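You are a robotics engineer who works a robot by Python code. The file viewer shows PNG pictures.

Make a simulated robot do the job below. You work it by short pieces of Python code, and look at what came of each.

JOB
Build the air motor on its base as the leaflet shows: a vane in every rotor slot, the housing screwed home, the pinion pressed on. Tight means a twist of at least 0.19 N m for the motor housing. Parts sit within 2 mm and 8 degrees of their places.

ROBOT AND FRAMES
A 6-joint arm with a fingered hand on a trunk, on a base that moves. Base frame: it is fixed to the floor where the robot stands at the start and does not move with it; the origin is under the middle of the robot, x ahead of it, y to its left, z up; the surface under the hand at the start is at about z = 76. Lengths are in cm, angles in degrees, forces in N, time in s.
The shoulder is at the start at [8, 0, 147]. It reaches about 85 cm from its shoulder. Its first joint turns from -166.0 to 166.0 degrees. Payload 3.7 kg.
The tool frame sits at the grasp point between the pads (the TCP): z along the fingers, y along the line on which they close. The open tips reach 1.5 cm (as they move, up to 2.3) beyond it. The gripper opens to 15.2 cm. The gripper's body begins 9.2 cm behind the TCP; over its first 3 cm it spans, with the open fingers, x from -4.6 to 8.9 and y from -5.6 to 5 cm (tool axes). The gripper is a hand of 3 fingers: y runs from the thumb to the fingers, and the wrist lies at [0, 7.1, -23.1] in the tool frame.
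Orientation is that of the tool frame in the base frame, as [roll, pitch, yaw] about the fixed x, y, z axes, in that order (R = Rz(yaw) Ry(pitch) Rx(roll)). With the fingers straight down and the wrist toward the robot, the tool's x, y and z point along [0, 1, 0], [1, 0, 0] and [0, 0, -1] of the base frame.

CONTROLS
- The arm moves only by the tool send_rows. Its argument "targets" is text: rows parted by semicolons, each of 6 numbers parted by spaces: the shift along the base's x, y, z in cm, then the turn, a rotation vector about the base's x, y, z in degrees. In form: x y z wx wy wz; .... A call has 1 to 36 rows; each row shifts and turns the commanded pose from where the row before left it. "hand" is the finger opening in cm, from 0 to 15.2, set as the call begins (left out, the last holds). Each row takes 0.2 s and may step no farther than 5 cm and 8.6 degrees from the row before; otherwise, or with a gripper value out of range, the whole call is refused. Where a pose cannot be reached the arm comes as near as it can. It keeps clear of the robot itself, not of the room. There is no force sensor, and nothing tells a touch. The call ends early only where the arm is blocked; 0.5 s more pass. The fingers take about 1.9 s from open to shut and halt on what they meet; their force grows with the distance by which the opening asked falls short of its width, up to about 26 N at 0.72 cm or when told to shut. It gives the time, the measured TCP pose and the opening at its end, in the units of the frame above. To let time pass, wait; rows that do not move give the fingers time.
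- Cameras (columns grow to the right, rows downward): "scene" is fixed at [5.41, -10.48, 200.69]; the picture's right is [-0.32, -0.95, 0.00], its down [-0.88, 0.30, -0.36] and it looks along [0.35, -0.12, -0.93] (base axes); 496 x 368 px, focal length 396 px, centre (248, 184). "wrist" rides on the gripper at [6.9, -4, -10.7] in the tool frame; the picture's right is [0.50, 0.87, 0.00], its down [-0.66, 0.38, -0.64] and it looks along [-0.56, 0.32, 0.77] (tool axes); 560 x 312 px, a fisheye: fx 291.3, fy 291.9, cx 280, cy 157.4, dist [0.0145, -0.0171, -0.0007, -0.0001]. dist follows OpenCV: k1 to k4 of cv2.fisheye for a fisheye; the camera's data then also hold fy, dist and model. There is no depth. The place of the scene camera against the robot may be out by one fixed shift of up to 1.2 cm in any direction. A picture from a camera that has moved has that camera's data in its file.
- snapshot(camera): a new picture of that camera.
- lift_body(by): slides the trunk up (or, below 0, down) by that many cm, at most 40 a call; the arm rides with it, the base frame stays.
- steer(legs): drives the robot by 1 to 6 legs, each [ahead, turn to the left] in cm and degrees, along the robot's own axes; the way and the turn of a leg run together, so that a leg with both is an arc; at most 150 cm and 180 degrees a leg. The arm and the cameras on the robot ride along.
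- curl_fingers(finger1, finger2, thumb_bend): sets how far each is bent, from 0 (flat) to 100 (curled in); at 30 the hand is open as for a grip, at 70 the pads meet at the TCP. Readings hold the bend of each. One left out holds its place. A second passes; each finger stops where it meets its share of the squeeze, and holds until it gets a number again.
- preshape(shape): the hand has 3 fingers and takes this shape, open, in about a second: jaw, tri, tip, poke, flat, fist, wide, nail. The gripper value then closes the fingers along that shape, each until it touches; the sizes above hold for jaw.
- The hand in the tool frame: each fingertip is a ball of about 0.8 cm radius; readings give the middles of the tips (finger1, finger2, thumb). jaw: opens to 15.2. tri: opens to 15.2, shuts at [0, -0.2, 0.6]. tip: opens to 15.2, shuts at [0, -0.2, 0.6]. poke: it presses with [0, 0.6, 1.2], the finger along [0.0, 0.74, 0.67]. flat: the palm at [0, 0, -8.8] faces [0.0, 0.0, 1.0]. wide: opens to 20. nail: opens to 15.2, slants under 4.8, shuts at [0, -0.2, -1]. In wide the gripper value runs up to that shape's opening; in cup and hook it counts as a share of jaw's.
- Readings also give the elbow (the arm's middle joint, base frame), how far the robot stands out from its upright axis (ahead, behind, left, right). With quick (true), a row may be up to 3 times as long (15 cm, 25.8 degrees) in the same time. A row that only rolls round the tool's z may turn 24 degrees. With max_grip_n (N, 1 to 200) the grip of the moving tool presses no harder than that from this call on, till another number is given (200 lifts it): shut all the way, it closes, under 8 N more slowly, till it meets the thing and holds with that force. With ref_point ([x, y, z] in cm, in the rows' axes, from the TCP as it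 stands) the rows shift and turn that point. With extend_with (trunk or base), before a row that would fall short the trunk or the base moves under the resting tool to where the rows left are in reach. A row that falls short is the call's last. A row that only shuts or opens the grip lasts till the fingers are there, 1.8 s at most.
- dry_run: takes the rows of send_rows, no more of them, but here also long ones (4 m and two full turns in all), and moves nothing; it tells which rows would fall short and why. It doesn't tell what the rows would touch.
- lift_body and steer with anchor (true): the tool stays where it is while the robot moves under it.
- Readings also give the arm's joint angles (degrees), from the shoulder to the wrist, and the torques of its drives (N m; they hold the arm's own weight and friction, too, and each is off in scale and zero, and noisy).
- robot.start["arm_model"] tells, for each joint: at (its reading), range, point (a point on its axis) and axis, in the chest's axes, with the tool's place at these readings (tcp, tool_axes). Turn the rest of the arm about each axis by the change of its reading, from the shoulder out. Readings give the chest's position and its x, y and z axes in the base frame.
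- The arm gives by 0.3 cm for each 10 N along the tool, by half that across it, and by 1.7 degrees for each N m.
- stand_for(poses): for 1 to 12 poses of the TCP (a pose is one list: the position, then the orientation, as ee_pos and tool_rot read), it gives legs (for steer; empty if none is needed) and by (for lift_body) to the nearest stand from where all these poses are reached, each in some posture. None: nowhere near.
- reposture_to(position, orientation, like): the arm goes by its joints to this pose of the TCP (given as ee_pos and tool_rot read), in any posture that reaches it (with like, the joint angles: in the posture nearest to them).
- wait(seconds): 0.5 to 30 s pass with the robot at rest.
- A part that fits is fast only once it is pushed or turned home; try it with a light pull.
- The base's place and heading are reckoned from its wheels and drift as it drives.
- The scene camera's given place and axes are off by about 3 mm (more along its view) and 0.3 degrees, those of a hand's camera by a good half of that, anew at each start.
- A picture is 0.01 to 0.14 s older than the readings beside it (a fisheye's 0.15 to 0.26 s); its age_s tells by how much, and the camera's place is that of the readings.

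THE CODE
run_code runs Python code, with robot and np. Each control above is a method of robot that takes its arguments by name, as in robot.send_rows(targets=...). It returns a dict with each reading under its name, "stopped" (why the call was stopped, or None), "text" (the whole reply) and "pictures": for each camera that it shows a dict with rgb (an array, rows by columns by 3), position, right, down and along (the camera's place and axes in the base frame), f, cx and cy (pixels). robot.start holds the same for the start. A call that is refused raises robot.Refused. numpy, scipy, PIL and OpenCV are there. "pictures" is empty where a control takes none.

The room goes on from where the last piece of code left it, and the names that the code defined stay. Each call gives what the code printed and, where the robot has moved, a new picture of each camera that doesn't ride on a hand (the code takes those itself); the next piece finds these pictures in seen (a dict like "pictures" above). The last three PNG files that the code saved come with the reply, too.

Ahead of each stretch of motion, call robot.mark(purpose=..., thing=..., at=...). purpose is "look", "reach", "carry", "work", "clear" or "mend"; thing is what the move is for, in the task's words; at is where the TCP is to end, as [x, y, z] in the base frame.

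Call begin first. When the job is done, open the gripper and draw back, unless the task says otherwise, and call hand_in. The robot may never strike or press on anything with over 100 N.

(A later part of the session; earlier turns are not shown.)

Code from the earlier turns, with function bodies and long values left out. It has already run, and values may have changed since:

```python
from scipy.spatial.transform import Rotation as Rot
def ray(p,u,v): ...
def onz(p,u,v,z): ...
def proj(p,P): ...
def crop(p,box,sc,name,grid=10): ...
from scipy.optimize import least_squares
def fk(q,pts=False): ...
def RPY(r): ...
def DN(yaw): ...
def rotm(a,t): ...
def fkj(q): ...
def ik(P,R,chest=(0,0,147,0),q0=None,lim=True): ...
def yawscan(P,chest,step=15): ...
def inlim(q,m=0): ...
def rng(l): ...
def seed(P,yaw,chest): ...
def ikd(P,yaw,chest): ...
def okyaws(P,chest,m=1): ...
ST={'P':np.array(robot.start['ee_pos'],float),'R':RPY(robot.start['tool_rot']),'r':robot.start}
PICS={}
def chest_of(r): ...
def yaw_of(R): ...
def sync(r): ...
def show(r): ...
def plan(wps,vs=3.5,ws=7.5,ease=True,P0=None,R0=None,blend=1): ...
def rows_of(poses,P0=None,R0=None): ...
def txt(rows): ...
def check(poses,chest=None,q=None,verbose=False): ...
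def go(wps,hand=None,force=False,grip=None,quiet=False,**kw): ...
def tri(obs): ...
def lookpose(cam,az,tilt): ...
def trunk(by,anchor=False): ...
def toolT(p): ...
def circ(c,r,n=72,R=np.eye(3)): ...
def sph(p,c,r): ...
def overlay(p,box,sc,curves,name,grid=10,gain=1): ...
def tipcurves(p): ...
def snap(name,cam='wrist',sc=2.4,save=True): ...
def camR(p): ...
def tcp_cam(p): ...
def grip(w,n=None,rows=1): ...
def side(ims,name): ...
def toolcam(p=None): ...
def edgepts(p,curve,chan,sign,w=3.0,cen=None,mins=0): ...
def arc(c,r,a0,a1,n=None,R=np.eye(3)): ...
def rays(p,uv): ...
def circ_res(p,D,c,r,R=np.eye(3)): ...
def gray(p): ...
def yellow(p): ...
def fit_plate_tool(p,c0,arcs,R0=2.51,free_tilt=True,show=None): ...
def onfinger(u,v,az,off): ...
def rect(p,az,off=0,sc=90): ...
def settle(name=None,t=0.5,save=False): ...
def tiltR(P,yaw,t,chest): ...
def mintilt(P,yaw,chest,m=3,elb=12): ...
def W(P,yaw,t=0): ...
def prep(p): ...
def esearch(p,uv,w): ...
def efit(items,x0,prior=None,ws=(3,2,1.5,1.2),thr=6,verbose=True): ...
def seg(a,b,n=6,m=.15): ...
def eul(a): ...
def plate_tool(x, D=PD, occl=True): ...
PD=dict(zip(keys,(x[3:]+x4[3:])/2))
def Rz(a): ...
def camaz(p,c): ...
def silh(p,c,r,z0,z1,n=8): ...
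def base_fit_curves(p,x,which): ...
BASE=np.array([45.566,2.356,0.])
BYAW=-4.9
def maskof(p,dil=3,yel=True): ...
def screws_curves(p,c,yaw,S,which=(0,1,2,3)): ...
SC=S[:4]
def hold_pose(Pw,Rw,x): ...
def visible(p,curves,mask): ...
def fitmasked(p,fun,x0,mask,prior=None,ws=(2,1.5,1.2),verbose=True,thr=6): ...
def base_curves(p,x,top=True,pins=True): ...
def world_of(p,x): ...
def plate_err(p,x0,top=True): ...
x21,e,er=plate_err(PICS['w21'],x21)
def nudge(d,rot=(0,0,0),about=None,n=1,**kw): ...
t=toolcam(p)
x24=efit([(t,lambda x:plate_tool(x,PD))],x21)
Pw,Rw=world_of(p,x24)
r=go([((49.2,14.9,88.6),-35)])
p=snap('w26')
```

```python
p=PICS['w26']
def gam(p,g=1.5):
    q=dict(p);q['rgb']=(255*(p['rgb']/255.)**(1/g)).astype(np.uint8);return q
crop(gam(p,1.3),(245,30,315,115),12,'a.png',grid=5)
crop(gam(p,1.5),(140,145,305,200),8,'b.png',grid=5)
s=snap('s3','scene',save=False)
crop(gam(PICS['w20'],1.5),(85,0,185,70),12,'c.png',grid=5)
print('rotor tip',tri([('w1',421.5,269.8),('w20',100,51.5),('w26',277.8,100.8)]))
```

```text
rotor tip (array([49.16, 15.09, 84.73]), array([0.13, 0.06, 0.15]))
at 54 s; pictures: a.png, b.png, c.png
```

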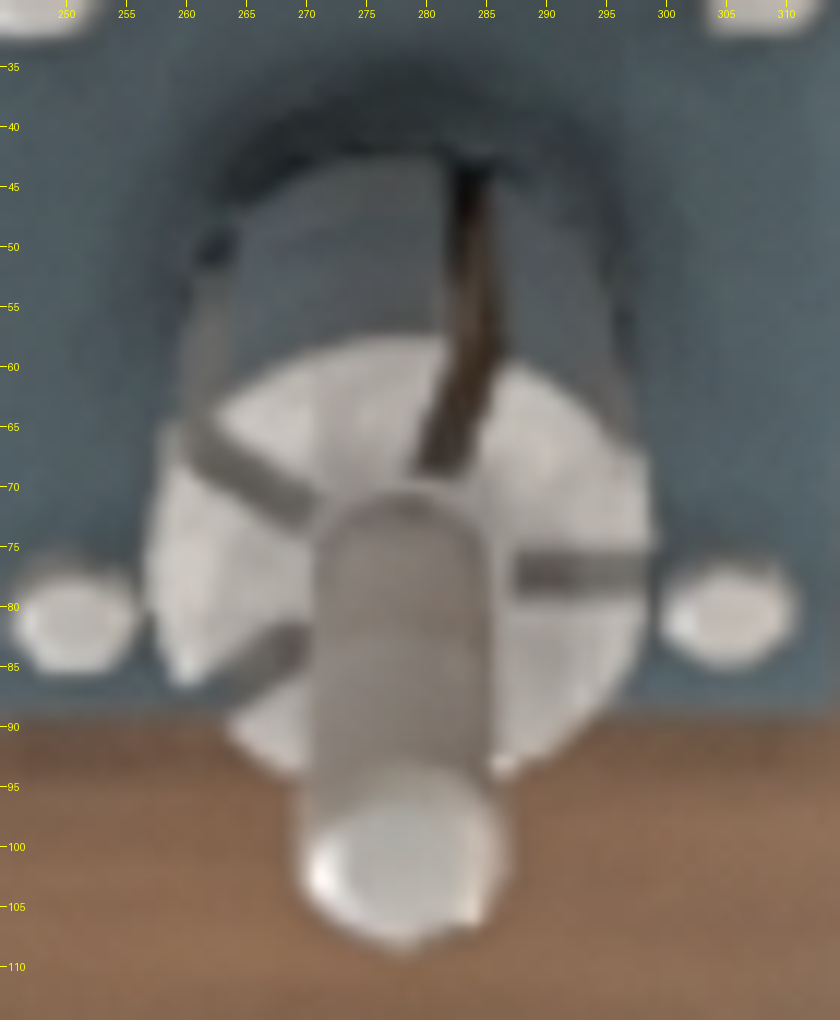

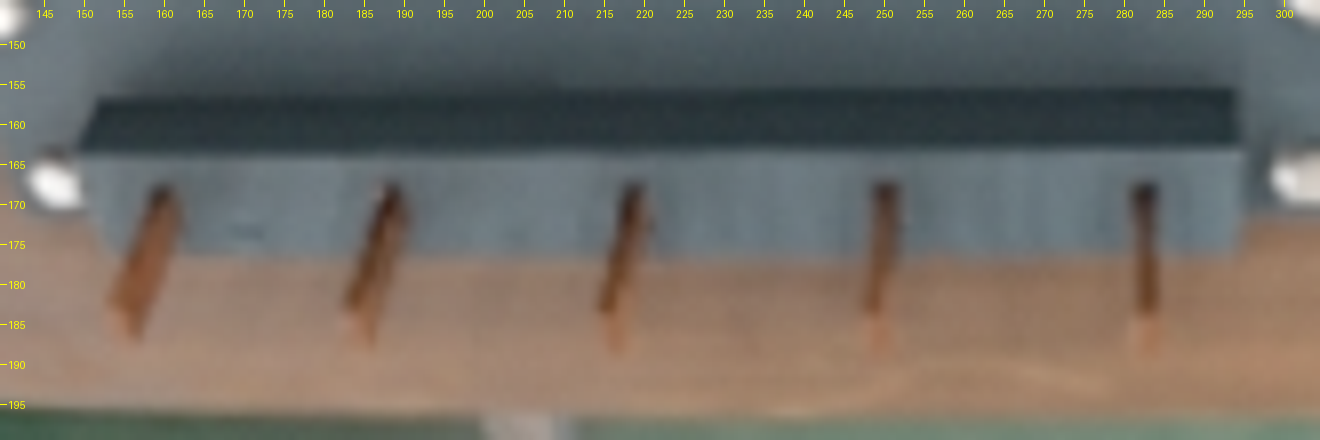

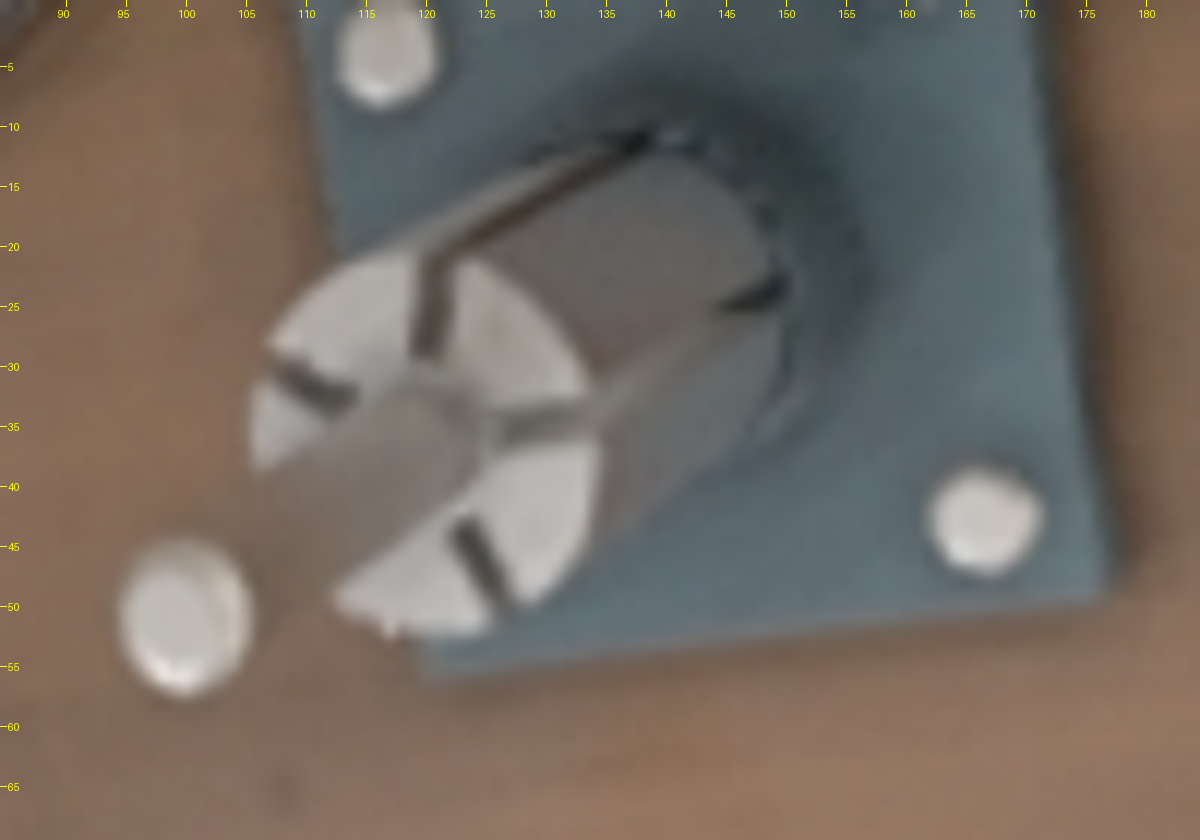

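```python
p=settle('w27')
def blob(p,uv,rad):
    g=p['rgb'].astype(float).min(2);u,v=uv
    for _ in range(3):
        u0,v0=int(round(u)),int(round(v));R=int(np.ceil(rad))+3
        if u0-R<0 or v0-R+2<0 or u0+R>=g.shape[1] or v0+R>=g.shape[0]: return None
        ya=max(v0-R,0);w=g[ya:v0+R+1,u0-R:u0+R+1];yy,xx=np.mgrid[ya:v0+R+1,u0-R:u0+R+1]
        m=np.hypot(xx-u,yy-v)<rad+2;hi=np.percentile(w[np.hypot(xx-u,yy-v)<rad*.6],50);lo=np.percentile(w[~m],50)
        if hi-lo<50: return None
        ww=np.clip((w-(lo+.55*(hi-lo)))/(.25*(hi-lo)),0,1)*m
        u,v=(ww*xx).sum()/ww.sum(),(ww*yy).sum()/ww.sum()
    return np.array([u,v])
LM={}
for k,(a,b) in enumerate([(1,1),(1,-1),(-1,1),(-1,-1)]): LM['b%d'%k]=BASE+Rz(BYAW)@[a*SC[0],b*SC[1],SC[2]]
for k,uv in enumerate([(247.3,27.5),(307.8,27.5),(250.5,81.3),(305.2,80.8)]): LM['r%d'%k]=onz(p,*uv,77.07)
for k,uv in enumerate([(139,146),(304.6,143.5),(146.3,167.5),(303,167)]): LM['v%d'%k]=onz(p,*uv,77.07)
OBS=[]
def addobs(n,keys):
    p=PICS[n]
    for k in keys:
        uv=proj(p,LM[k])[0];rad=.4*291/np.linalg.norm(LM[k]-p['position']);b=blob(p,uv,rad)
        if b is None: print(n,k,'none');continue
        OBS.append((n,k,b));print(n,k,b,b-uv)
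addobs('W0',['b3']);addobs('w1',['b1','b2','b3','r1','r2','r3','v1']);addobs('w20',['b2','b3','r3','v0']);addobs('w21',['b0','b1']);addobs('w23',['b1']);addobs('w24',['b0','b1'])
addobs('w25',['b0','b1','b2','b3','r2','r3','v1']);addobs('w27',['b0','b2','r0','r1','r2','r3','v0','v1','v2','v3'])
```

```text
t 54.3 pos [49.3, 14.99, 88.78] rot [179.9, -0.2, -35.1] w 15.2 stop None 
  q [-13.9, 18.5, 0.0, 102.4, 24.9, -88.6, 145.6] tq [0.37, 10.58, 0.6, 5.15, 0.38, 0.59, 0.04] 
  tips [[7.24, 4.16, 0.58], [-7.31, 4.26, 0.56], [-0.04, -8.39, 0.56]] chest [-0.01, 0.01, 132.58] [-0.16, -0.12, 0.1]
  tcp by cam [49.26 15.06 88.79]
W0 b3 [378.72 187.92] [-2.71 -1.4 ]
w1 b1 [308.47 187.96] [ 0.61 -0.13]
w1 b2 [395.99 176.84] [ 0.77 -0.25]
w1 b3 [343.09 149.47] [ 0.58 -0.09]
w1 r1 [386.47 228.51] [-0.67 -0.24]
w1 r2 [429.2  218.05] [-0.09 -0.73]
w1 r3 [409.7  209.68] [-0.59 -0.49]
w1 v1 [444.11 178.02] [-0.6 -0.6]
w20 b2 [235.91  72.54] [-0.3   0.06]
w20 b3 [321.29  72.31] [-0.26 -0.12]
w20 r3 [166.37  43.21] [ 2.05 -0.55]
w20 v0 [ 59.12 112.3 ] [ 0.86 -0.89]
w21 b0 [234.79  19.31] [-0.05  0.16]
w21 b1 [351.56  17.13] [ 1.12 -0.02]
w23 b1 [351.06  19.23] [ 1.56 -1.16]
w24 b0 [207.11  44.81] [1.42 0.4 ]
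w24 b1 [361.76  39.53] [0.64 0.47]
w25 b0 [225.8  16.1] [1.51 0.54]
w25 b1 [333.95  13.94] [1.62 0.55]
w25 b2 [233.4   90.99] [1.17 0.17]
w25 b3 [328.7   89.24] [0.96 0.05]
w25 r2 none
w25 r3 [154.72  59.89] [ 3.34 -0.65]
w25 v1 [173.7  123.98] [ 3.77 -0.52]
w27 b0 [386.07  51.2 ] [-1.7  1.8]
w27 b2 [374.09 117.95] [-1.24  1.62]
w27 r0 [248.99  29.44] [1.67 1.9 ]
w27 r1 [309.4   28.77] [1.58 1.23]
w27 r2 [252.3   82.07] [1.8  0.72]
w27 r3 [306.28  81.92] [1.06 1.08]
w27 v0 [140.47 146.1 ] [1.47 0.04]
w27 v1 [306.44 144.84] [1.83 1.3 ]
w27 v2 [147.42 167.52] [ 1.12 -0.03]
w27 v3 [304.03 167.7 ] [1.03 0.66]
at 54 s; pictures: scene
```

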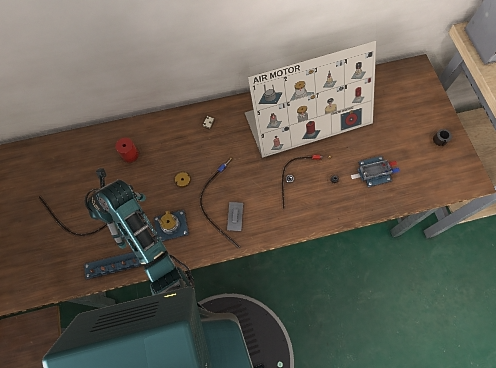

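```python
def corr(p,d,m=np.zeros(6)):
    Rc=camR(p);R=Rot.from_rotvec(np.radians(d[3:])).as_matrix()@Rc@Rot.from_rotvec(np.radians(m[3:])).as_matrix()
    q=dict(p);q['position']=np.array(p['position'])+d[:3]+Rc@m[:3];q['right'],q['down'],q['along']=R.T;return q
names=sorted({o[0] for o in OBS});lk=sorted(LM)
def unpack(x): return x[:6],dict(zip(names,x[6:6+6*len(names)].reshape(-1,6))),dict(zip(lk,x[6+6*len(names):].reshape(-1,3)))
def res(x):
    m,D,L=unpack(x);Q={n:corr(PICS[n],D[n],m) for n in names}
    r=[(proj(Q[n],L[k])[0]-b)/.3 for n,k,b in OBS]
    r.append(m/np.array([.15]*3+[.17]*3));r+=[D[n]/np.array([.06]*3+[.1]*3) for n in names]
    zm=np.mean([L[k][2] for k in lk]);r.append(np.array([(L[k][2]-zm)/.02 for k in lk]))
    return np.concatenate(r)
x=np.r_[np.zeros(6+6*len(names)),np.array([LM[k] for k in lk]).ravel()]
s=least_squares(res,x,loss='soft_l1');m,D,L=unpack(s.x)
sd=np.sqrt(np.diag(np.linalg.inv(s.jac.T@s.jac)))
print('mount',np.round(m,3),np.round(sd[:6],3),'rms px',np.sqrt(np.mean(s.fun[:2*len(OBS)]**2))*.3)
for n in names: print(n,D[n])
for k in lk: print(k,L[k])
print('base',np.mean([L['b%d'%k] for k in range(4)],0),'stand',np.mean([L['r%d'%k] for k in range(4)],0))
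CP={n:corr(PICS[n],D[n],m) for n in names}
print('rotor tip',tri([(CP['w1'],421.5,269.8),(CP['w20'],100,51.5),(CP['w27'],279.3,101.8)]))
```

```text
mount [-0.03 -0.08 -0.04  0.04  0.02 -0.09] [0.07 0.13 0.14 0.13 0.13 0.17] rms px 0.11887280164157035
W0 [ 0.05  0.04  0.02  0.01 -0.04  0.04]
w1 [-0.01 -0.09 -0.02 -0.04  0.02 -0.08]
w20 [-0.03 -0.02  0.01 -0.06  0.03  0.02]
w21 [-0.03 -0.   -0.05 -0.01  0.02  0.  ]
w23 [-0.07  0.03  0.01  0.03  0.05 -0.01]
w24 [ 0.03 -0.01  0.03  0.   -0.01  0.01]
w25 [0.01 0.05 0.01 0.05 0.   0.01]
w27 [ 0.07 -0.02 -0.01  0.02 -0.11  0.02]
b0 [49.2   6.22 76.79]
b1 [48.52 -2.07 76.8 ]
b2 [42.58  6.77 76.8 ]
b3 [41.91 -1.47 76.79]
r0 [51.64 17.32 76.79]
r1 [51.28 12.62 76.79]
r2 [46.98 17.66 76.79]
r3 [46.62 13.07 76.79]
v0 [41.33 30.63 76.79]
v1 [39.91 13.31 76.8 ]
v2 [38.32 30.98 76.79]
v3 [36.89 13.64 76.79]
base [45.55  2.36 76.79] stand [49.13 15.17 76.79]
rotor tip (array([49.2 , 15.08, 84.57]), array([0.13, 0.06, 0.08]))
at 54 s; pictures: none, as the robot has not moved
```

```python
def rotor_curves(p,c,R,ang,D,parts=('top','slots','tip','shaft','bot')):
    """object frame: z up, origin at the middle of the body's top face; c,R place it; ang = azimuth of one slot"""
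    Ro,ri,sw,rs,hs,hb=D;pl=dict(position=R.T@(np.array(p['position'])-c));az=camaz(pl,[0,0,0]);C=[]
    dd=lambda a:abs((a-az+180)%360-180)
    for k in range(5):
        a=ang+72*k
        if 'top' in parts:
            aa=np.linspace(a+10,a+62,10);aa=aa[[dd(t)<148 for t in aa]]
            if len(aa)>=3 and np.all(np.diff(aa)<8): C.append(arc([0,0,0],Ro,aa[0],aa[-1],8))
        if 'slots' in parts and dd(a)<125:
            for s in(1,-1): C.append(seg([ri+.08,s*sw,0],[Ro-.08,s*sw,0],6,0)@Rz(a).T)
            if dd(a)<100: C.append(seg([ri,-sw,0],[ri,sw,0],3,.3)@Rz(a).T)
        if 'bot' in parts and dd(a+36)<50: C.append(arc([0,0,-hb],Ro,a+12,a+60,8))
    if 'tip' in parts: C.append(arc([0,0,hs-.1],rs-.02,az+110,az+250,12))
    if 'shaft' in parts: C+=silh(pl,[0,0,0],rs,.3,hs-.6,10)
    if 'side' in parts: C+=silh(pl,[0,0,0],Ro,-hb+.3,-.3,10)
    return [k@R.T+c for k in C]
def fixed(fun,x0):
    n=[len(c) for c in fun(np.array(x0,float))];return n
pA,pB=CP['w27'],CP['w20']
c0=tri([(pA,279.2,78.3),(pB,119.7,36.3)]);print(c0)
c0=c0[0];e=onz(pA,299.5,78.6,c0[2])-c0;print(e,np.degrees(np.arctan2(e[1],e[0])))
print('bottom',tri([(pA,285,44),(pB,137.5,11)]),'top of same slot',tri([(pA,285.5,59.5),(pB,121,20.5)]))
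x0=[*c0,-95,1.42,.58,.13,.5,3.5,3.8]
def mk(p,x0,parts):
    # freeze the choice of visible pieces at x0
    def f(x): return rotor_curves2(p,x,x0,parts)
    return f
def rotor_local(az,ang,D,parts,pl):
    Ro,ri,sw,rs,hs,hb=D;C=[];a0,az0=az
    dd=lambda a:abs((a-az0+180)%360-180)
    for k in range(5):
        a=a0+72*k;b=ang+72*k
        if 'top' in parts:
            aa=np.linspace(10,62,10);aa=aa[[dd(a+t)<148 for t in aa]]
            if len(aa)>=3 and np.all(np.diff(aa)<8): C.append(arc([0,0,0],Ro,b+aa[0],b+aa[-1],8))
        if 'slots' in parts and dd(a)<135:
            for s in(1,-1): C.append(seg([ri+(.08 if dd(a)<110 else .3),s*sw,0],[Ro-.1,s*sw,0],6,0)@Rz(b).T)
            if dd(a)<100: C.append(seg([ri,-sw,0],[ri,sw,0],3,.3)@Rz(b).T)
        if 'bot' in parts and dd(a+36)<55: C.append(arc([0,0,-hb],Ro,b+12,b+60,8))
    if 'tip' in parts: C.append(arc([0,0,hs-.1],rs-.02,az0+110,az0+250,12))
    if 'shaft' in parts: C+=silh(pl,[0,0,0],rs,.3,hs-.6,10)
    if 'side' in parts: C+=silh(pl,[0,0,0],Ro,-hb+.3,-.3,10)
    return C
def rotor_fun(p,c0,ang0,parts,R0=np.eye(3)):
    az0=camaz(dict(position=R0.T@(np.array(p['position'])-c0)),[0,0,0])
    def f(c,R,ang,D):
        pl=dict(position=R.T@(np.array(p['position'])-c))
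        return [k@R.T+c for k in rotor_local((ang0,az0),ang,D,parts,pl)]
    return f
fa=rotor_fun(pA,c0,-95,('top','slots','tip','shaft','bot'));fb=rotor_fun(pB,c0,-95,('top','slots','tip','shaft','bot'))
x0[7+1]=84.65-c0[2]
xr=efit([(pA,lambda x:fa(x[:3],np.eye(3),x[3],x[4:])),(pB,lambda x:fb(x[:3],np.eye(3),x[3],x[4:]))],x0,ws=(2,1.5,1.2,1),thr=4)
side([overlay(pA,(245,30,315,115),9,fa(xr[:3],np.eye(3),xr[3],xr[4:]),None),overlay(pB,(88,0,160,70),9,fb(xr[:3],np.eye(3),xr[3],xr[4:]),None)],'a.png')
```

```text
(array([49.19, 15.14, 81.26]), array([0.05, 0.05]))
[-0.18 -1.35  0.  ] -97.56449324208114
bottom (array([50.53, 14.6 , 77.97]), array([0.02, 0.02])) top of same slot (array([50.49, 14.61, 81.22]), array([0.03, 0.03]))
fit [49.171, 15.16, 81.238, -94.447, 1.415, 0.623, 0.159, 0.497, 3.395, 3.297] 
  sd [0.005, 0.004, 0.01, 0.186, 0.004, 0.008, 0.003, 0.006, 0.017, 0.029] rms 0.32 n 271
at 54 s; pictures: a.png
```

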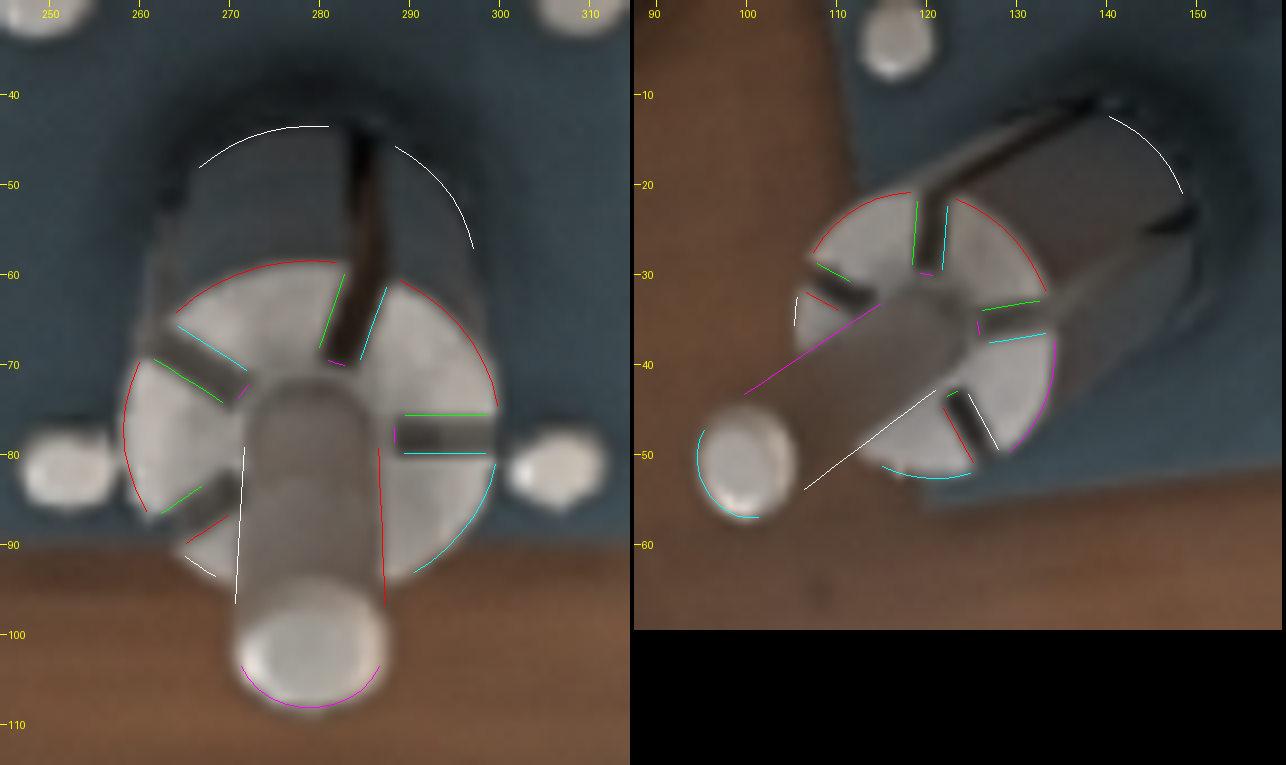

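```python
RD=xr[4:].copy()
off=tcp_cam(CP['w27'])[0]-ST['P'];print(off)
tgt=np.array([49.17,15.16,84.2])-off*[1,1,.5]
robot.mark(purpose='reach',thing='rotor',at=[49.17,15.16,84.2])
r=go([(tgt,-35)],hand=3.0,vs=0.8)
p=settle('w28')
def rotor_tool_fit(p,x0,parts=('top','slots','tip','shaft','bot','side'),name=None,prior=None,ws=(3,2,1.5,1.2)):
    """x: body-top centre in the tool frame, tilt about tool x,y, slot azimuth in the tool frame"""
    t=toolcam(p);F=np.diag([1.,-1,-1]);x0=np.array(x0,float)
    f0=rotor_fun(t,x0[:3],-x0[5],parts,eul([x0[3],x0[4],0])@F)
    f=lambda x:f0(x[:3],eul([x[3],x[4],0])@F,-x[5],RD)
    x,g=fitmasked(t,f,x0,maskof(p,2,False),prior,ws,thr=4)
    if name: overlay(t,(220,40,340,190),7,g(x),name)
    return x
P,R=tcp_cam(p);c=R.T@(xr[:3]+[0,0,.1]-P);print(c)
x28=rotor_tool_fit(p,[*c,0,0,-35-xr[3]],name='a.png',prior=[1,1,.1,.5,.5,5])
```

```text
[0.24 0.16 0.14]
check True rows 7 margin 26.8 qend [-13.88  15.38   0.    96.67  25.3  -80.69 141.94]
t 56.1 pos [49.09, 15.12, 84.36] rot [179.9, -0.2, -35.1] w 5.7 stop None 
  q [-14.2, 15.7, 0.0, 96.6, 25.1, -80.7, 142.2] tq [0.31, 10.15, 0.82, 5.46, 0.38, 0.56, 0.08] 
  tips [[2.82, 1.52, 0.71], [-2.69, 1.59, 0.59], [-0.02, -4.29, 0.59]] chest [-0.01, -0.0, 132.58] [-0.16, -0.12, 0.1]
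  cmd [48.93 15.   84.13] err [0.16 0.12 0.23] rot err [-0.2  -0.11 -0.1 ]
t 56.6 pos [49.09, 15.11, 84.37] rot [179.9, -0.2, -35.1] w 3.62 stop None 
  q [-14.2, 15.7, 0.0, 96.6, 25.1, -80.8, 142.2] tq [0.23, 10.6, 0.72, 5.42, 0.38, 0.55, 0.07] 
  tips [[1.9, 1.12, 0.53], [-1.93, 1.09, 0.48], [0.01, -2.85, 0.57]] chest [-0.01, -0.0, 132.58] [-0.16, -0.12, 0.1]
  tcp by cam [48.98 15.02 84.3 ]
[ 0.07 -0.22  2.96]
fit [0.028, -0.015, 3.033, 0.229, 0.074, 60.034] 
  sd [0.012, 0.007, 0.024, 0.093, 0.118, 0.15] rms 0.27 n 156
at 57 s; pictures: scene, a.png
```

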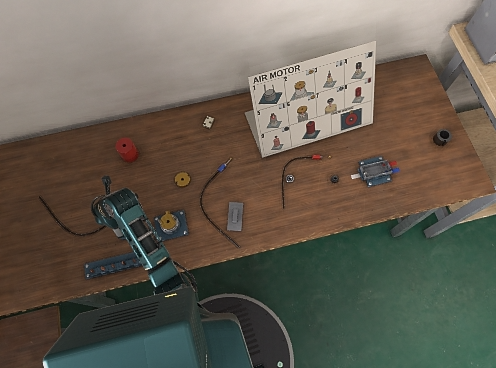

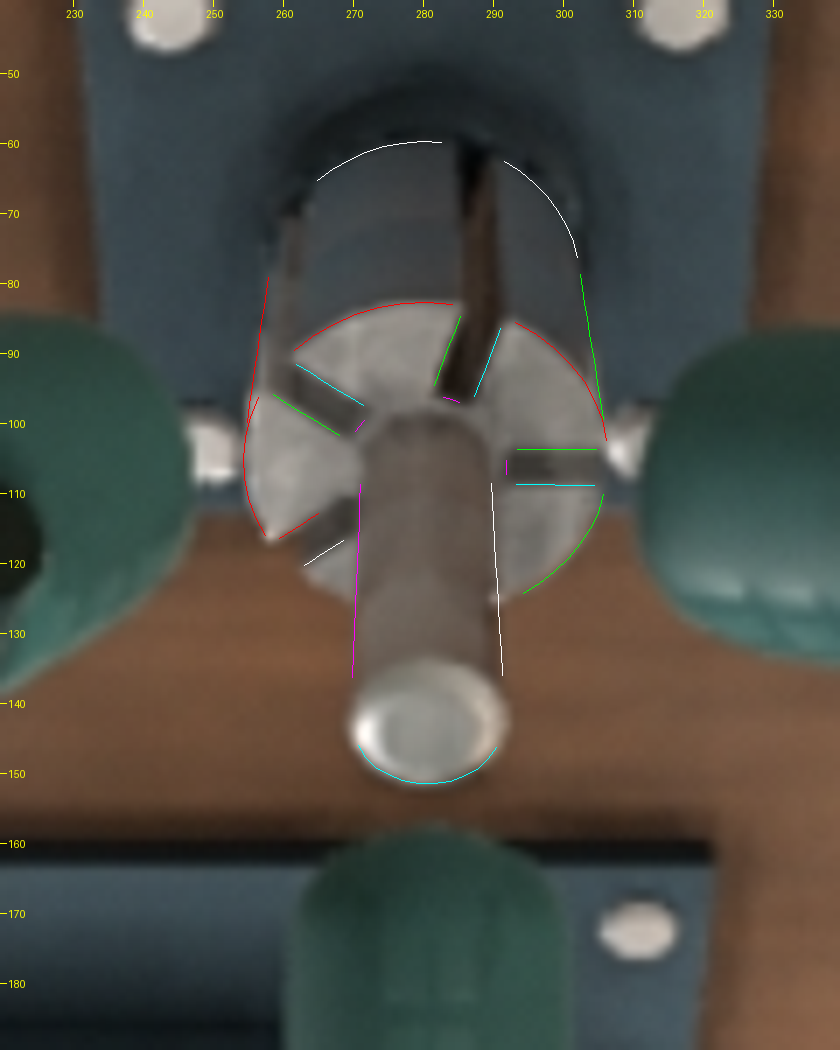

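```python
r=grip(0,18,rows=1)
p=settle('w29')
A=crop(p,(220,40,340,190),5.5,None)
robot.mark(purpose='carry',thing='rotor',at=[45.57,2.36,87.9])
r=go([(ST['P']+[0,0,2.0],-35)],vs=0.6)
p=settle('w30')
B=crop(p,(220,40,340,190),5.5,None);side([A,B],'a.png')
```

```text
t 58.2 pos [49.12, 15.17, 84.1] rot [179.9, -0.2, -35.1] w 0.6 stop None 
  q [-14.2, 15.7, 0.0, 96.6, 25.1, -80.7, 142.2] tq [0.08, 10.96, 0.7, 5.67, 0.45, 0.62, 0.06] 
  tips [[0.77, 0.51, 0.6], [-0.8, 0.48, 0.6], [-0.09, -1.19, 0.61]] chest [0.06, 0.02, 132.59] [-0.16, -0.12, 0.1]
t 58.7 pos [49.12, 15.17, 84.11] rot [179.9, -0.2, -35.1] w 0.6 stop None 
  q [-14.2, 15.7, 0.0, 96.6, 25.1, -80.7, 142.2] tq [0.32, 11.41, 0.89, 5.84, 0.44, 0.61, 0.09] 
  tips [[0.77, 0.51, 0.6], [-0.8, 0.48, 0.6], [-0.09, -1.19, 0.61]] chest [0.05, 0.01, 132.6] [-0.16, -0.12, 0.1]
  tcp by cam [49.05 15.06 84.34]
check True rows 5 margin 28.3 qend [-13.9   16.22   0.    99.88  25.06 -84.35 143.7 ]
t 59.9 pos [49.08, 15.11, 86.27] rot [-179.9, -0.1, -35.2] w 0.67 stop None 
  q [-14.2, 16.6, 0.0, 99.6, 24.9, -84.2, 143.9] tq [0.14, 11.94, 0.82, 5.67, 0.4, 0.57, 0.11] 
  tips [[0.77, 0.51, 0.6], [-0.83, 0.42, 0.49], [-0.09, -1.19, 0.61]] chest [0.04, 0.0, 132.6] [-0.16, -0.12, 0.1]
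  cmd [48.93 15.   86.13] err [0.15 0.11 0.14] rot err [ 0.02 -0.14 -0.2 ]
t 60.4 pos [49.08, 15.11, 86.26] rot [180.0, -0.1, -35.2] w 0.7 stop None 
  q [-14.2, 16.6, 0.0, 99.5, 24.9, -84.2, 143.9] tq [0.29, 11.58, 0.88, 5.54, 0.45, 0.63, 0.09] 
  tips [[0.77, 0.51, 0.6], [-0.83, 0.42, 0.49], [-0.09, -1.19, 0.61]] chest [0.04, 0.0, 132.6] [-0.16, -0.12, 0.1]
  tcp by cam [48.96 15.13 86.13]
at 60 s; pictures: scene, a.png
```

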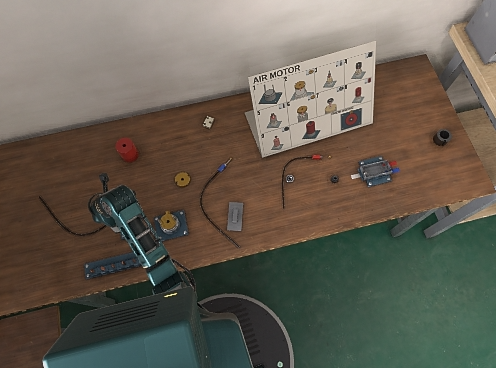

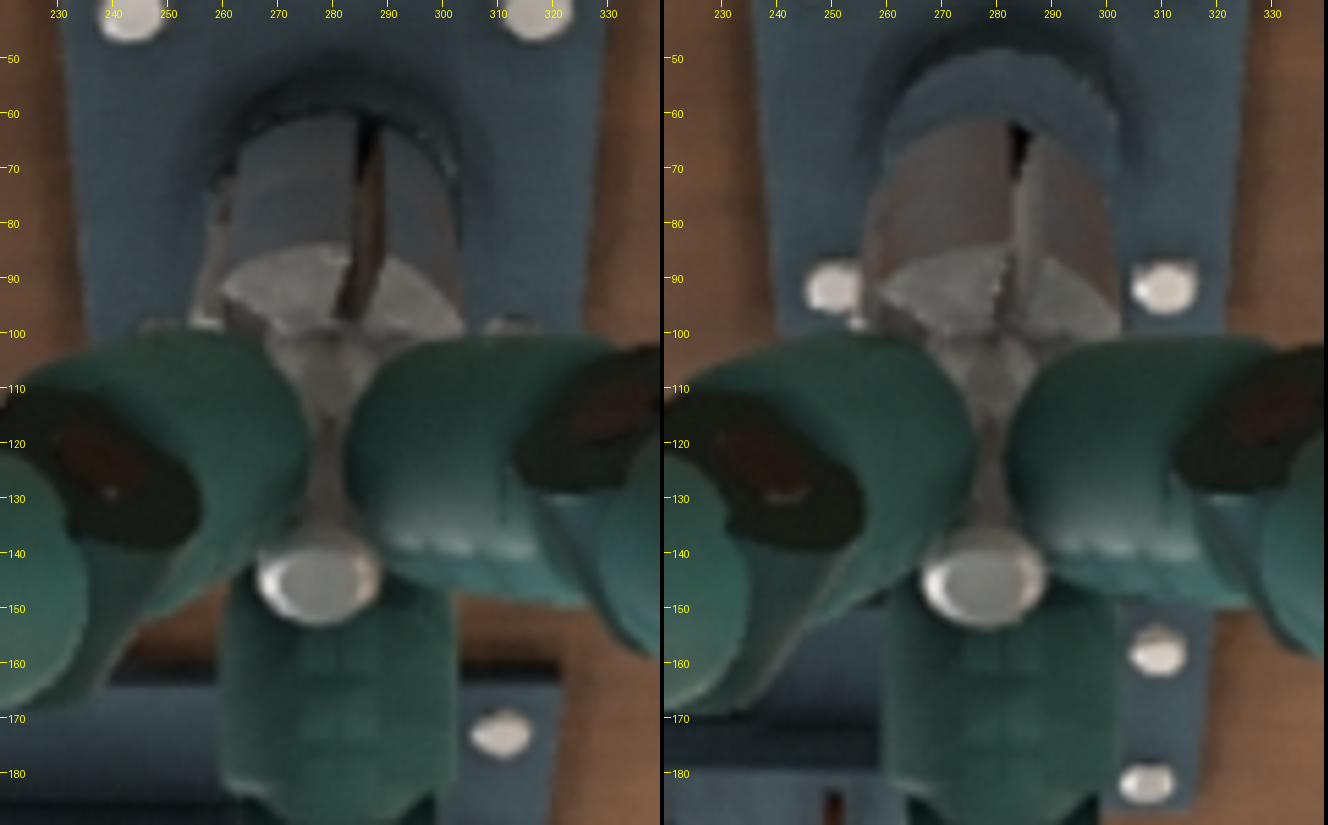

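```python
x30=rotor_tool_fit(PICS['w30'],[-.05,-.1,2.95,0,0,60],parts=('top','slots','tip','bot','side'),prior=[1,1,.15,5,5,5])
r=go([((48.9,14.9,91.5),-35),((48.3,12.5,93.8),-35),((45.9,3.6,93.8),-35),((45.55,2.35,93.3),-35),((45.55,2.35,89.6),-35)],vs=2.5)
p=settle('w31')
x31=rotor_tool_fit(p,x30,parts=('top','slots','tip','bot','side'),prior=[1,1,.15,5,5,5],name='a.png')
crop(p,(200,0,360,170),7,'b.png')
```

```text
fit [-0.104, -0.059, 3.026, 0.355, -0.232, 58.446] 
  sd [0.032, 0.02, 0.074, 0.235, 0.255, 0.483] rms 0.34 n 73
check True rows 11 margin 7.3 qend [   6.     11.93    0.    114.48   35.   -101.73  134.09]
t 63.1 pos [45.69, 2.52, 89.54] rot [180.0, -0.1, -35.1] w 0.7 stop None 
  q [5.5, 12.1, 0.0, 114.3, 34.7, -101.5, 134.3] tq [0.91, 9.99, 0.84, 5.37, 0.59, 0.49, 0.04] 
  tips [[0.77, 0.51, 0.6], [-0.83, 0.42, 0.49], [-0.09, -1.19, 0.61]] chest [0.04, -0.02, 132.6] [-0.16, -0.12, 0.1]
  cmd [45.55  2.35 89.6 ] err [ 0.14  0.17 -0.06] rot err [-0.06 -0.08 -0.1 ]
t 63.6 pos [45.66, 2.51, 89.67] rot [180.0, -0.1, -35.2] w 0.7 stop None 
  q [5.6, 12.1, 0.0, 114.4, 34.8, -101.5, 134.3] tq [0.23, 9.78, 0.78, 5.41, 0.49, 0.59, 0.09] 
  tips [[0.77, 0.51, 0.6], [-0.83, 0.42, 0.49], [-0.09, -1.19, 0.61]] chest [0.04, -0.01, 132.6] [-0.16, -0.12, 0.1]
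  tcp by cam [45.51  2.52 89.66]
fit [-0.14, -0.085, 3.044, -0.03, -0.221, 58.829] 
  sd [0.031, 0.02, 0.072, 0.25, 0.251, 0.472] rms 0.33 n 67
at 64 s; pictures: scene, a.png, b.png
```

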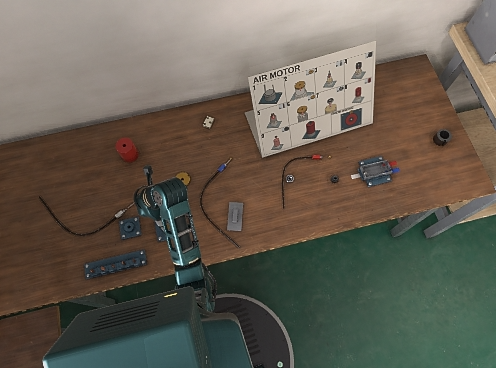

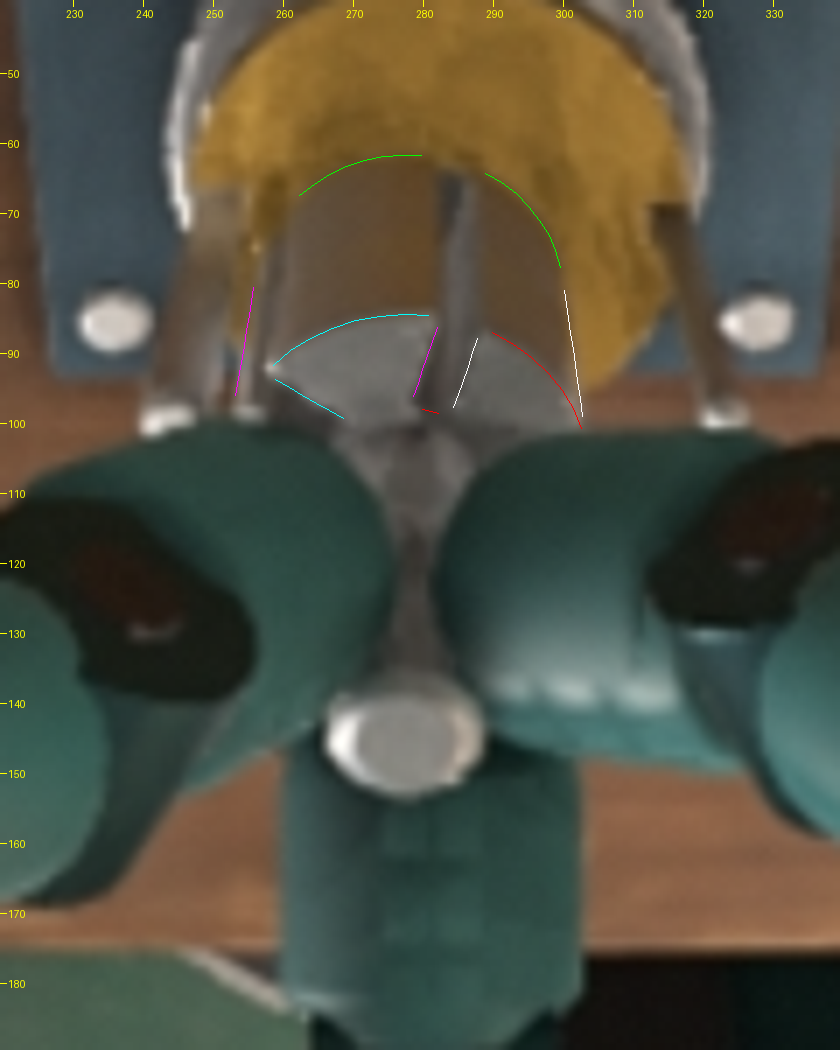

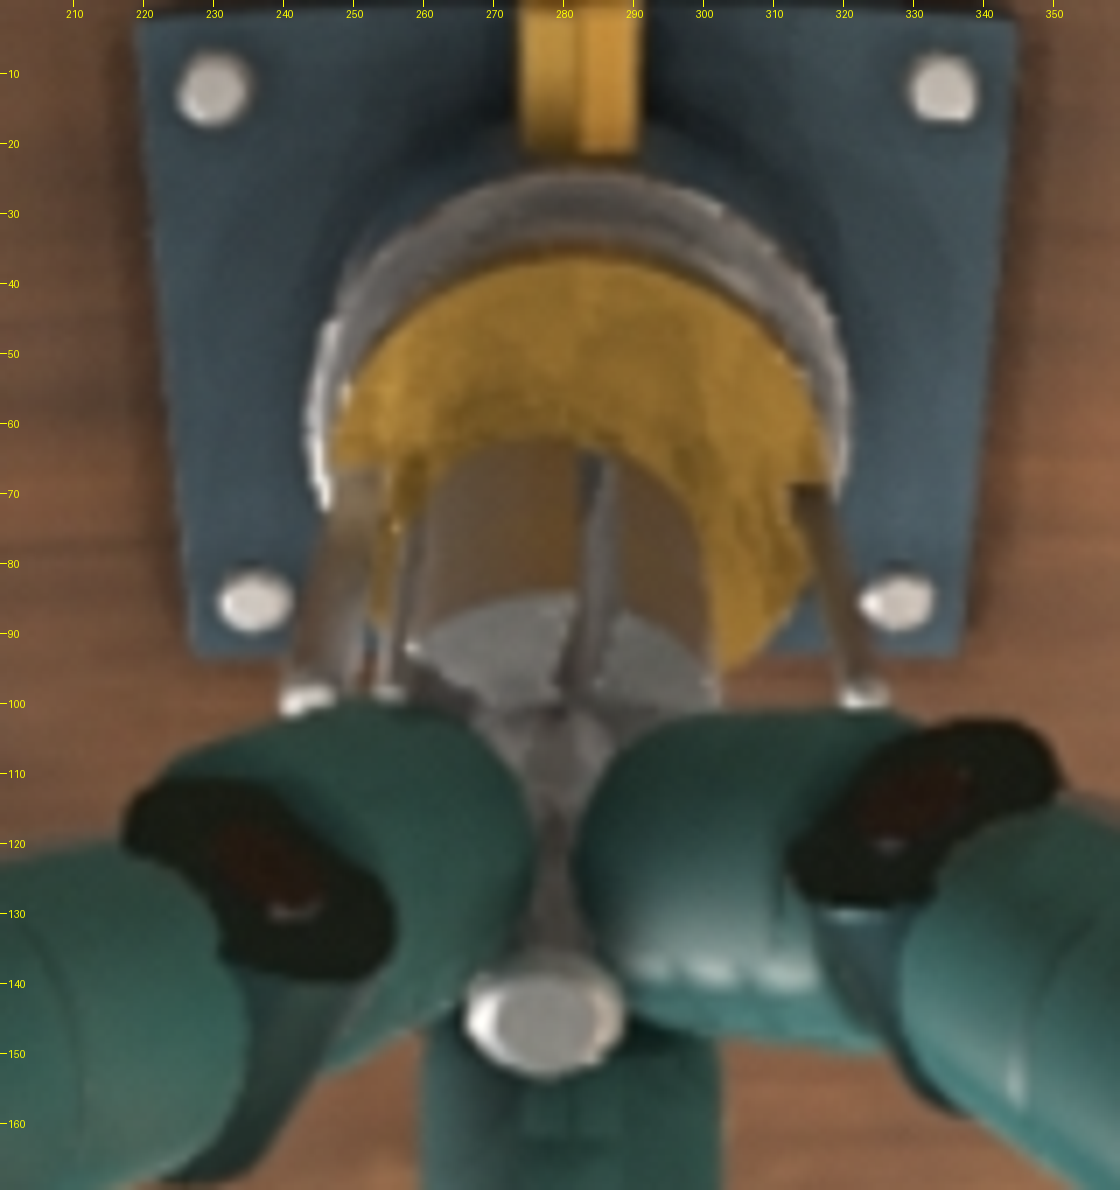

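```python
LMK={k:v.copy() for k,v in L.items()}
def reloc(p,keys=('b0','b1','b2','b3'),st=.12,sr=.12,verbose=True,guess=None):
    mk=maskof(p,1,False);ob=[]
    q=p if guess is None else corr(p,guess)
    for k in keys:
        uv=proj(q,LMK[k])[0];rad=.4*291/np.linalg.norm(LMK[k]-q['position'])
        if not(0<uv[0]<559 and 0<uv[1]<311): continue
        b=blob(p,uv,rad)
        if b is None: continue
        yy,xx=np.mgrid[0:312,0:560]
        if (mk&(np.hypot(xx-b[0],yy-b[1])<rad*.9)).any(): continue
        ob.append((k,b))
    def res(d):
        q=corr(p,d);return np.concatenate([(proj(q,LMK[k])[0]-b)/.25 for k,b in ob]+[d/np.array([st]*3+[sr]*3)])
    s=least_squares(res,np.zeros(6),loss='soft_l1');q=corr(p,s.x)
    if verbose: print('reloc',[k for k,b in ob],s.x,'res px',np.round(s.fun[:-6]*.25,2))
    return q
q25=reloc(PICS['w25']);q27=reloc(PICS['w27'],keys=('b0','b2','r0','r1','r2','r3','v0','v1','v2','v3'))
def pl_w(p,x,full=True):
    az=camaz(p,x[:3]);C=[circ(x[:3],PD['h'],24)]
    C+=[arc(x[:3],PD['R'],-60,50),arc(x[:3],PD['R'],135,215)] if full else [arc(x[:3],PD['R'],10,70),arc(x[:3],PD['R'],115,170)]
    return C
xh=efit([(q25,lambda x:pl_w(q25,x)),(q27,lambda x:pl_w(q27,x,False))],[45.55,2.36,81.45],ws=(2,1.5,1))
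HOLE=xh.copy()
def rotor_err(p,x):
    q=reloc(p);P,R=tcp_cam(q);ax=R@eul([x[3],x[4],0])[:,2];top=P+R@x[:3];foot=top+ax*(RD[5]+.6)
    print('top',top-[*HOLE[:2],0],'foot',foot-[*HOLE[:2],0],'body bottom gap',top[2]-RD[5]-HOLE[2]);return top,foot
xm=(x30+x31)/2
top,foot=rotor_err(PICS['w31'],x31)
```

```text
reloc ['b0', 'b1', 'b2', 'b3'] [ 0.1   0.09  0.    0.04 -0.04  0.07] res px [-0.15  0.04 -0.01 -0.03  0.1   0.01  0.04 -0.05]
reloc ['b0', 'r0', 'r1', 'r2', 'r3', 'v0', 'v1', 'v2', 'v3'] [ 0.17  0.   -0.04  0.04 -0.13  0.09] res px [ 0.05 -0.05 -0.03  0.02 -0.   -0.04 -0.05  0.25  0.11  0.02 -0.05  0.04 -0.05 -0.28  0.05  0.   -0.   -0.05]
fit [45.58, 2.366, 81.454] 
  sd [0.006, 0.005, 0.011] rms 0.28 n 121
reloc ['b0', 'b1', 'b2', 'b3'] [ 0.11 -0.01 -0.07  0.01 -0.05  0.11] res px [-0.01  0.1  -0.11 -0.   -0.04  0.01  0.25 -0.16]
top [-0.    0.28 86.55] foot [ 0.    0.29 82.65] body bottom gap 1.7944728389496163
at 64 s; pictures: none, as the robot has not moved
```

```python
r=nudge([0,-0.3,-0.85],n=2)
p=settle('w32')
x32=rotor_tool_fit(p,x31,parts=('top','slots','tip','bot','side'),prior=[1,1,.1,5,5,5])
top,foot=rotor_err(p,x32)
```

```text
check True rows 2 margin 13.9 qend [   6.49   11.3     0.    113.3    35.01 -100.48  132.7 ]
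t 64.5 pos [45.67, 2.32, 88.92] rot [180.0, -0.1, -35.2] w 0.7 stop None 
  q [5.9, 11.5, 0.0, 113.2, 34.8, -100.2, 133.1] tq [0.21, 9.31, 0.79, 5.57, 0.54, 0.53, 0.08] 
  tips [[0.77, 0.51, 0.6], [-0.83, 0.42, 0.49], [-0.09, -1.19, 0.61]] chest [0.05, -0.01, 132.6] [-0.16, -0.12, 0.1]
  cmd [45.55  2.05 88.75] err [0.12 0.27 0.17] rot err [-0.06 -0.08 -0.2 ]
t 65.0 pos [45.65, 2.33, 88.93] rot [180.0, -0.1, -35.2] w 0.65 stop None 
  q [5.9, 11.5, 0.0, 113.2, 34.8, -100.3, 133.1] tq [0.28, 9.74, 0.76, 5.34, 0.53, 0.55, 0.06] 
  tips [[0.77, 0.51, 0.6], [-0.83, 0.42, 0.49], [-0.09, -1.19, 0.61]] chest [0.04, -0.01, 132.6] [-0.16, -0.12, 0.1]
  tcp by cam [45.7   2.29 88.84]
fit [-0.284, 0.026, 3.418, -0.211, 0.903, 57.489] 
  sd [0.053, 0.036, 0.129, 0.427, 0.5, 0.794] rms 0.48 n 67
reloc ['b0', 'b1', 'b2', 'b3'] [-0.01  0.02 -0.07  0.02 -0.01  0.19] res px [ 0.    0.19 -0.18 -0.03 -0.04 -0.02  0.39 -0.12]
top [-0.13  0.06 85.35] foot [-0.08  0.01 81.45] body bottom gap 0.597979566234784
at 65 s; pictures: scene
```

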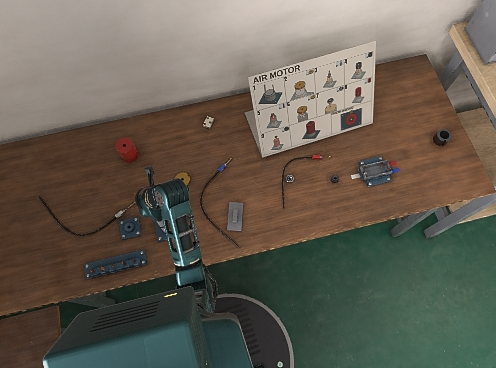

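```python
top,foot=rotor_err(p,x31)
t=toolcam(p);F=np.diag([1.,-1,-1])
def rotor_show(p,x,name,box=(220,40,340,190),sc=7):
    t=toolcam(p);R=eul([x[3],x[4],0])@F
    return overlay(t,box,sc,rotor_fun(t,x[:3],-x[5],('top','slots','tip','bot','side'),R)(x[:3],R,-x[5],RD),name,gain=1.3)
rotor_show(p,x31,'a.png')
```

```text
reloc ['b0', 'b1', 'b2', 'b3'] [-0.01  0.02 -0.07  0.02 -0.01  0.19] res px [ 0.    0.19 -0.18 -0.03 -0.04 -0.02  0.39 -0.12]
top [ 0.05  0.07 85.72] foot [ 0.05  0.07 81.83] body bottom gap 0.972650656644106
at 65 s; pictures: a.png
```

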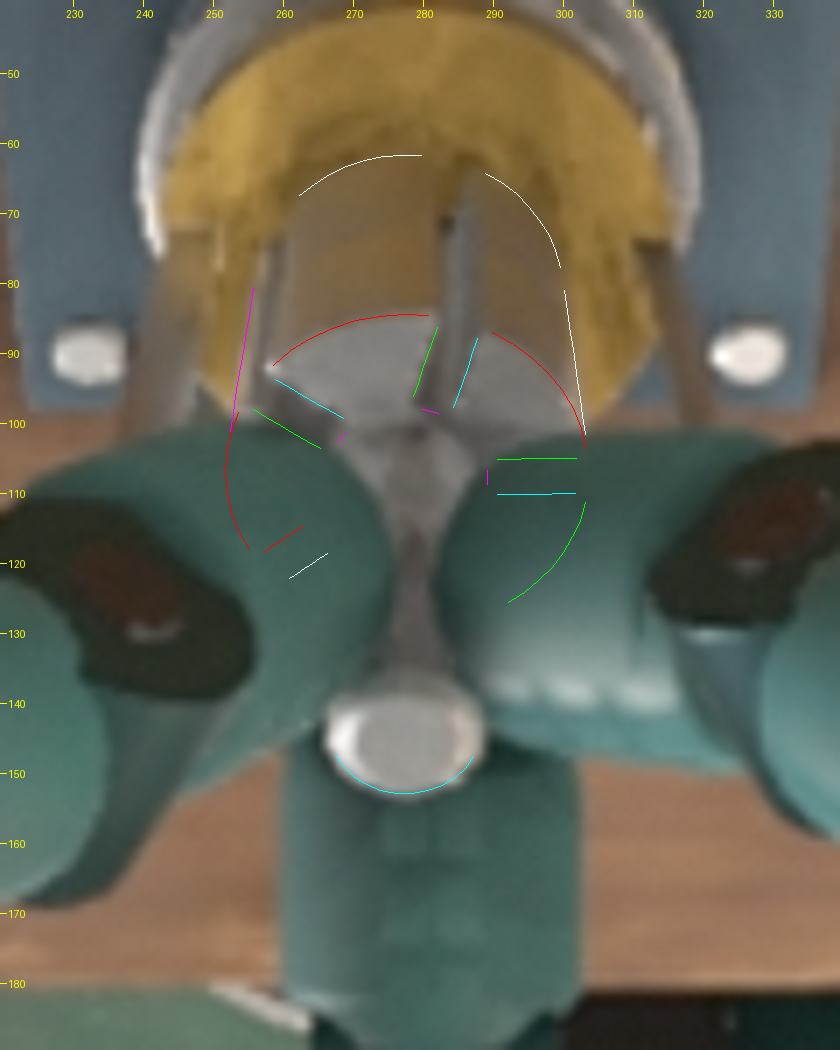

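```python
r=nudge([-0.03,-0.06,-1.1],n=5)
p=settle('w33')
top,foot=rotor_err(p,x31)
rotor_show(p,x31,'a.png')
```

```text
check True rows 5 margin 14.9 qend [  6.6   10.46   0.   111.85  34.84 -98.64 131.29]
t 66.5 pos [45.64, 2.19, 87.81] rot [-179.9, -0.1, -35.2] w 0.64 stop None 
  q [6.3, 10.7, 0.0, 112.0, 34.8, -98.6, 131.6] tq [0.35, 8.69, 0.82, 4.63, 0.27, 0.44, 0.02] 
  tips [[0.79, 0.39, 0.6], [-0.83, 0.42, 0.49], [-0.09, -1.19, 0.61]] chest [-0.01, -0.05, 132.63] [-0.16, -0.12, 0.1]
  cmd [45.52  1.99 87.65] err [0.12 0.2  0.16] rot err [ 0.02 -0.14 -0.2 ]
t 67.0 pos [45.64, 2.2, 87.81] rot [-179.9, -0.1, -35.2] w 0.64 stop None 
  q [6.2, 10.7, 0.0, 112.0, 34.7, -98.7, 131.7] tq [0.28, 9.09, 0.77, 4.62, 0.37, 0.53, 0.01] 
  tips [[0.79, 0.39, 0.6], [-0.83, 0.42, 0.49], [-0.09, -1.19, 0.61]] chest [0.02, -0.05, 132.63] [-0.16, -0.12, 0.1]
  tcp by cam [45.42  2.1  87.85]
reloc ['b0', 'b1', 'b2', 'b3'] [ 0.16  0.01 -0.04  0.01 -0.1   0.14] res px [-0.26  0.4   0.05  0.01  0.02 -0.15  0.15 -0.17]
top [-0.04 -0.12 84.75] foot [-0.05 -0.11 80.86] body bottom gap 0.0029650938188439113
at 67 s; pictures: scene, a.png
```

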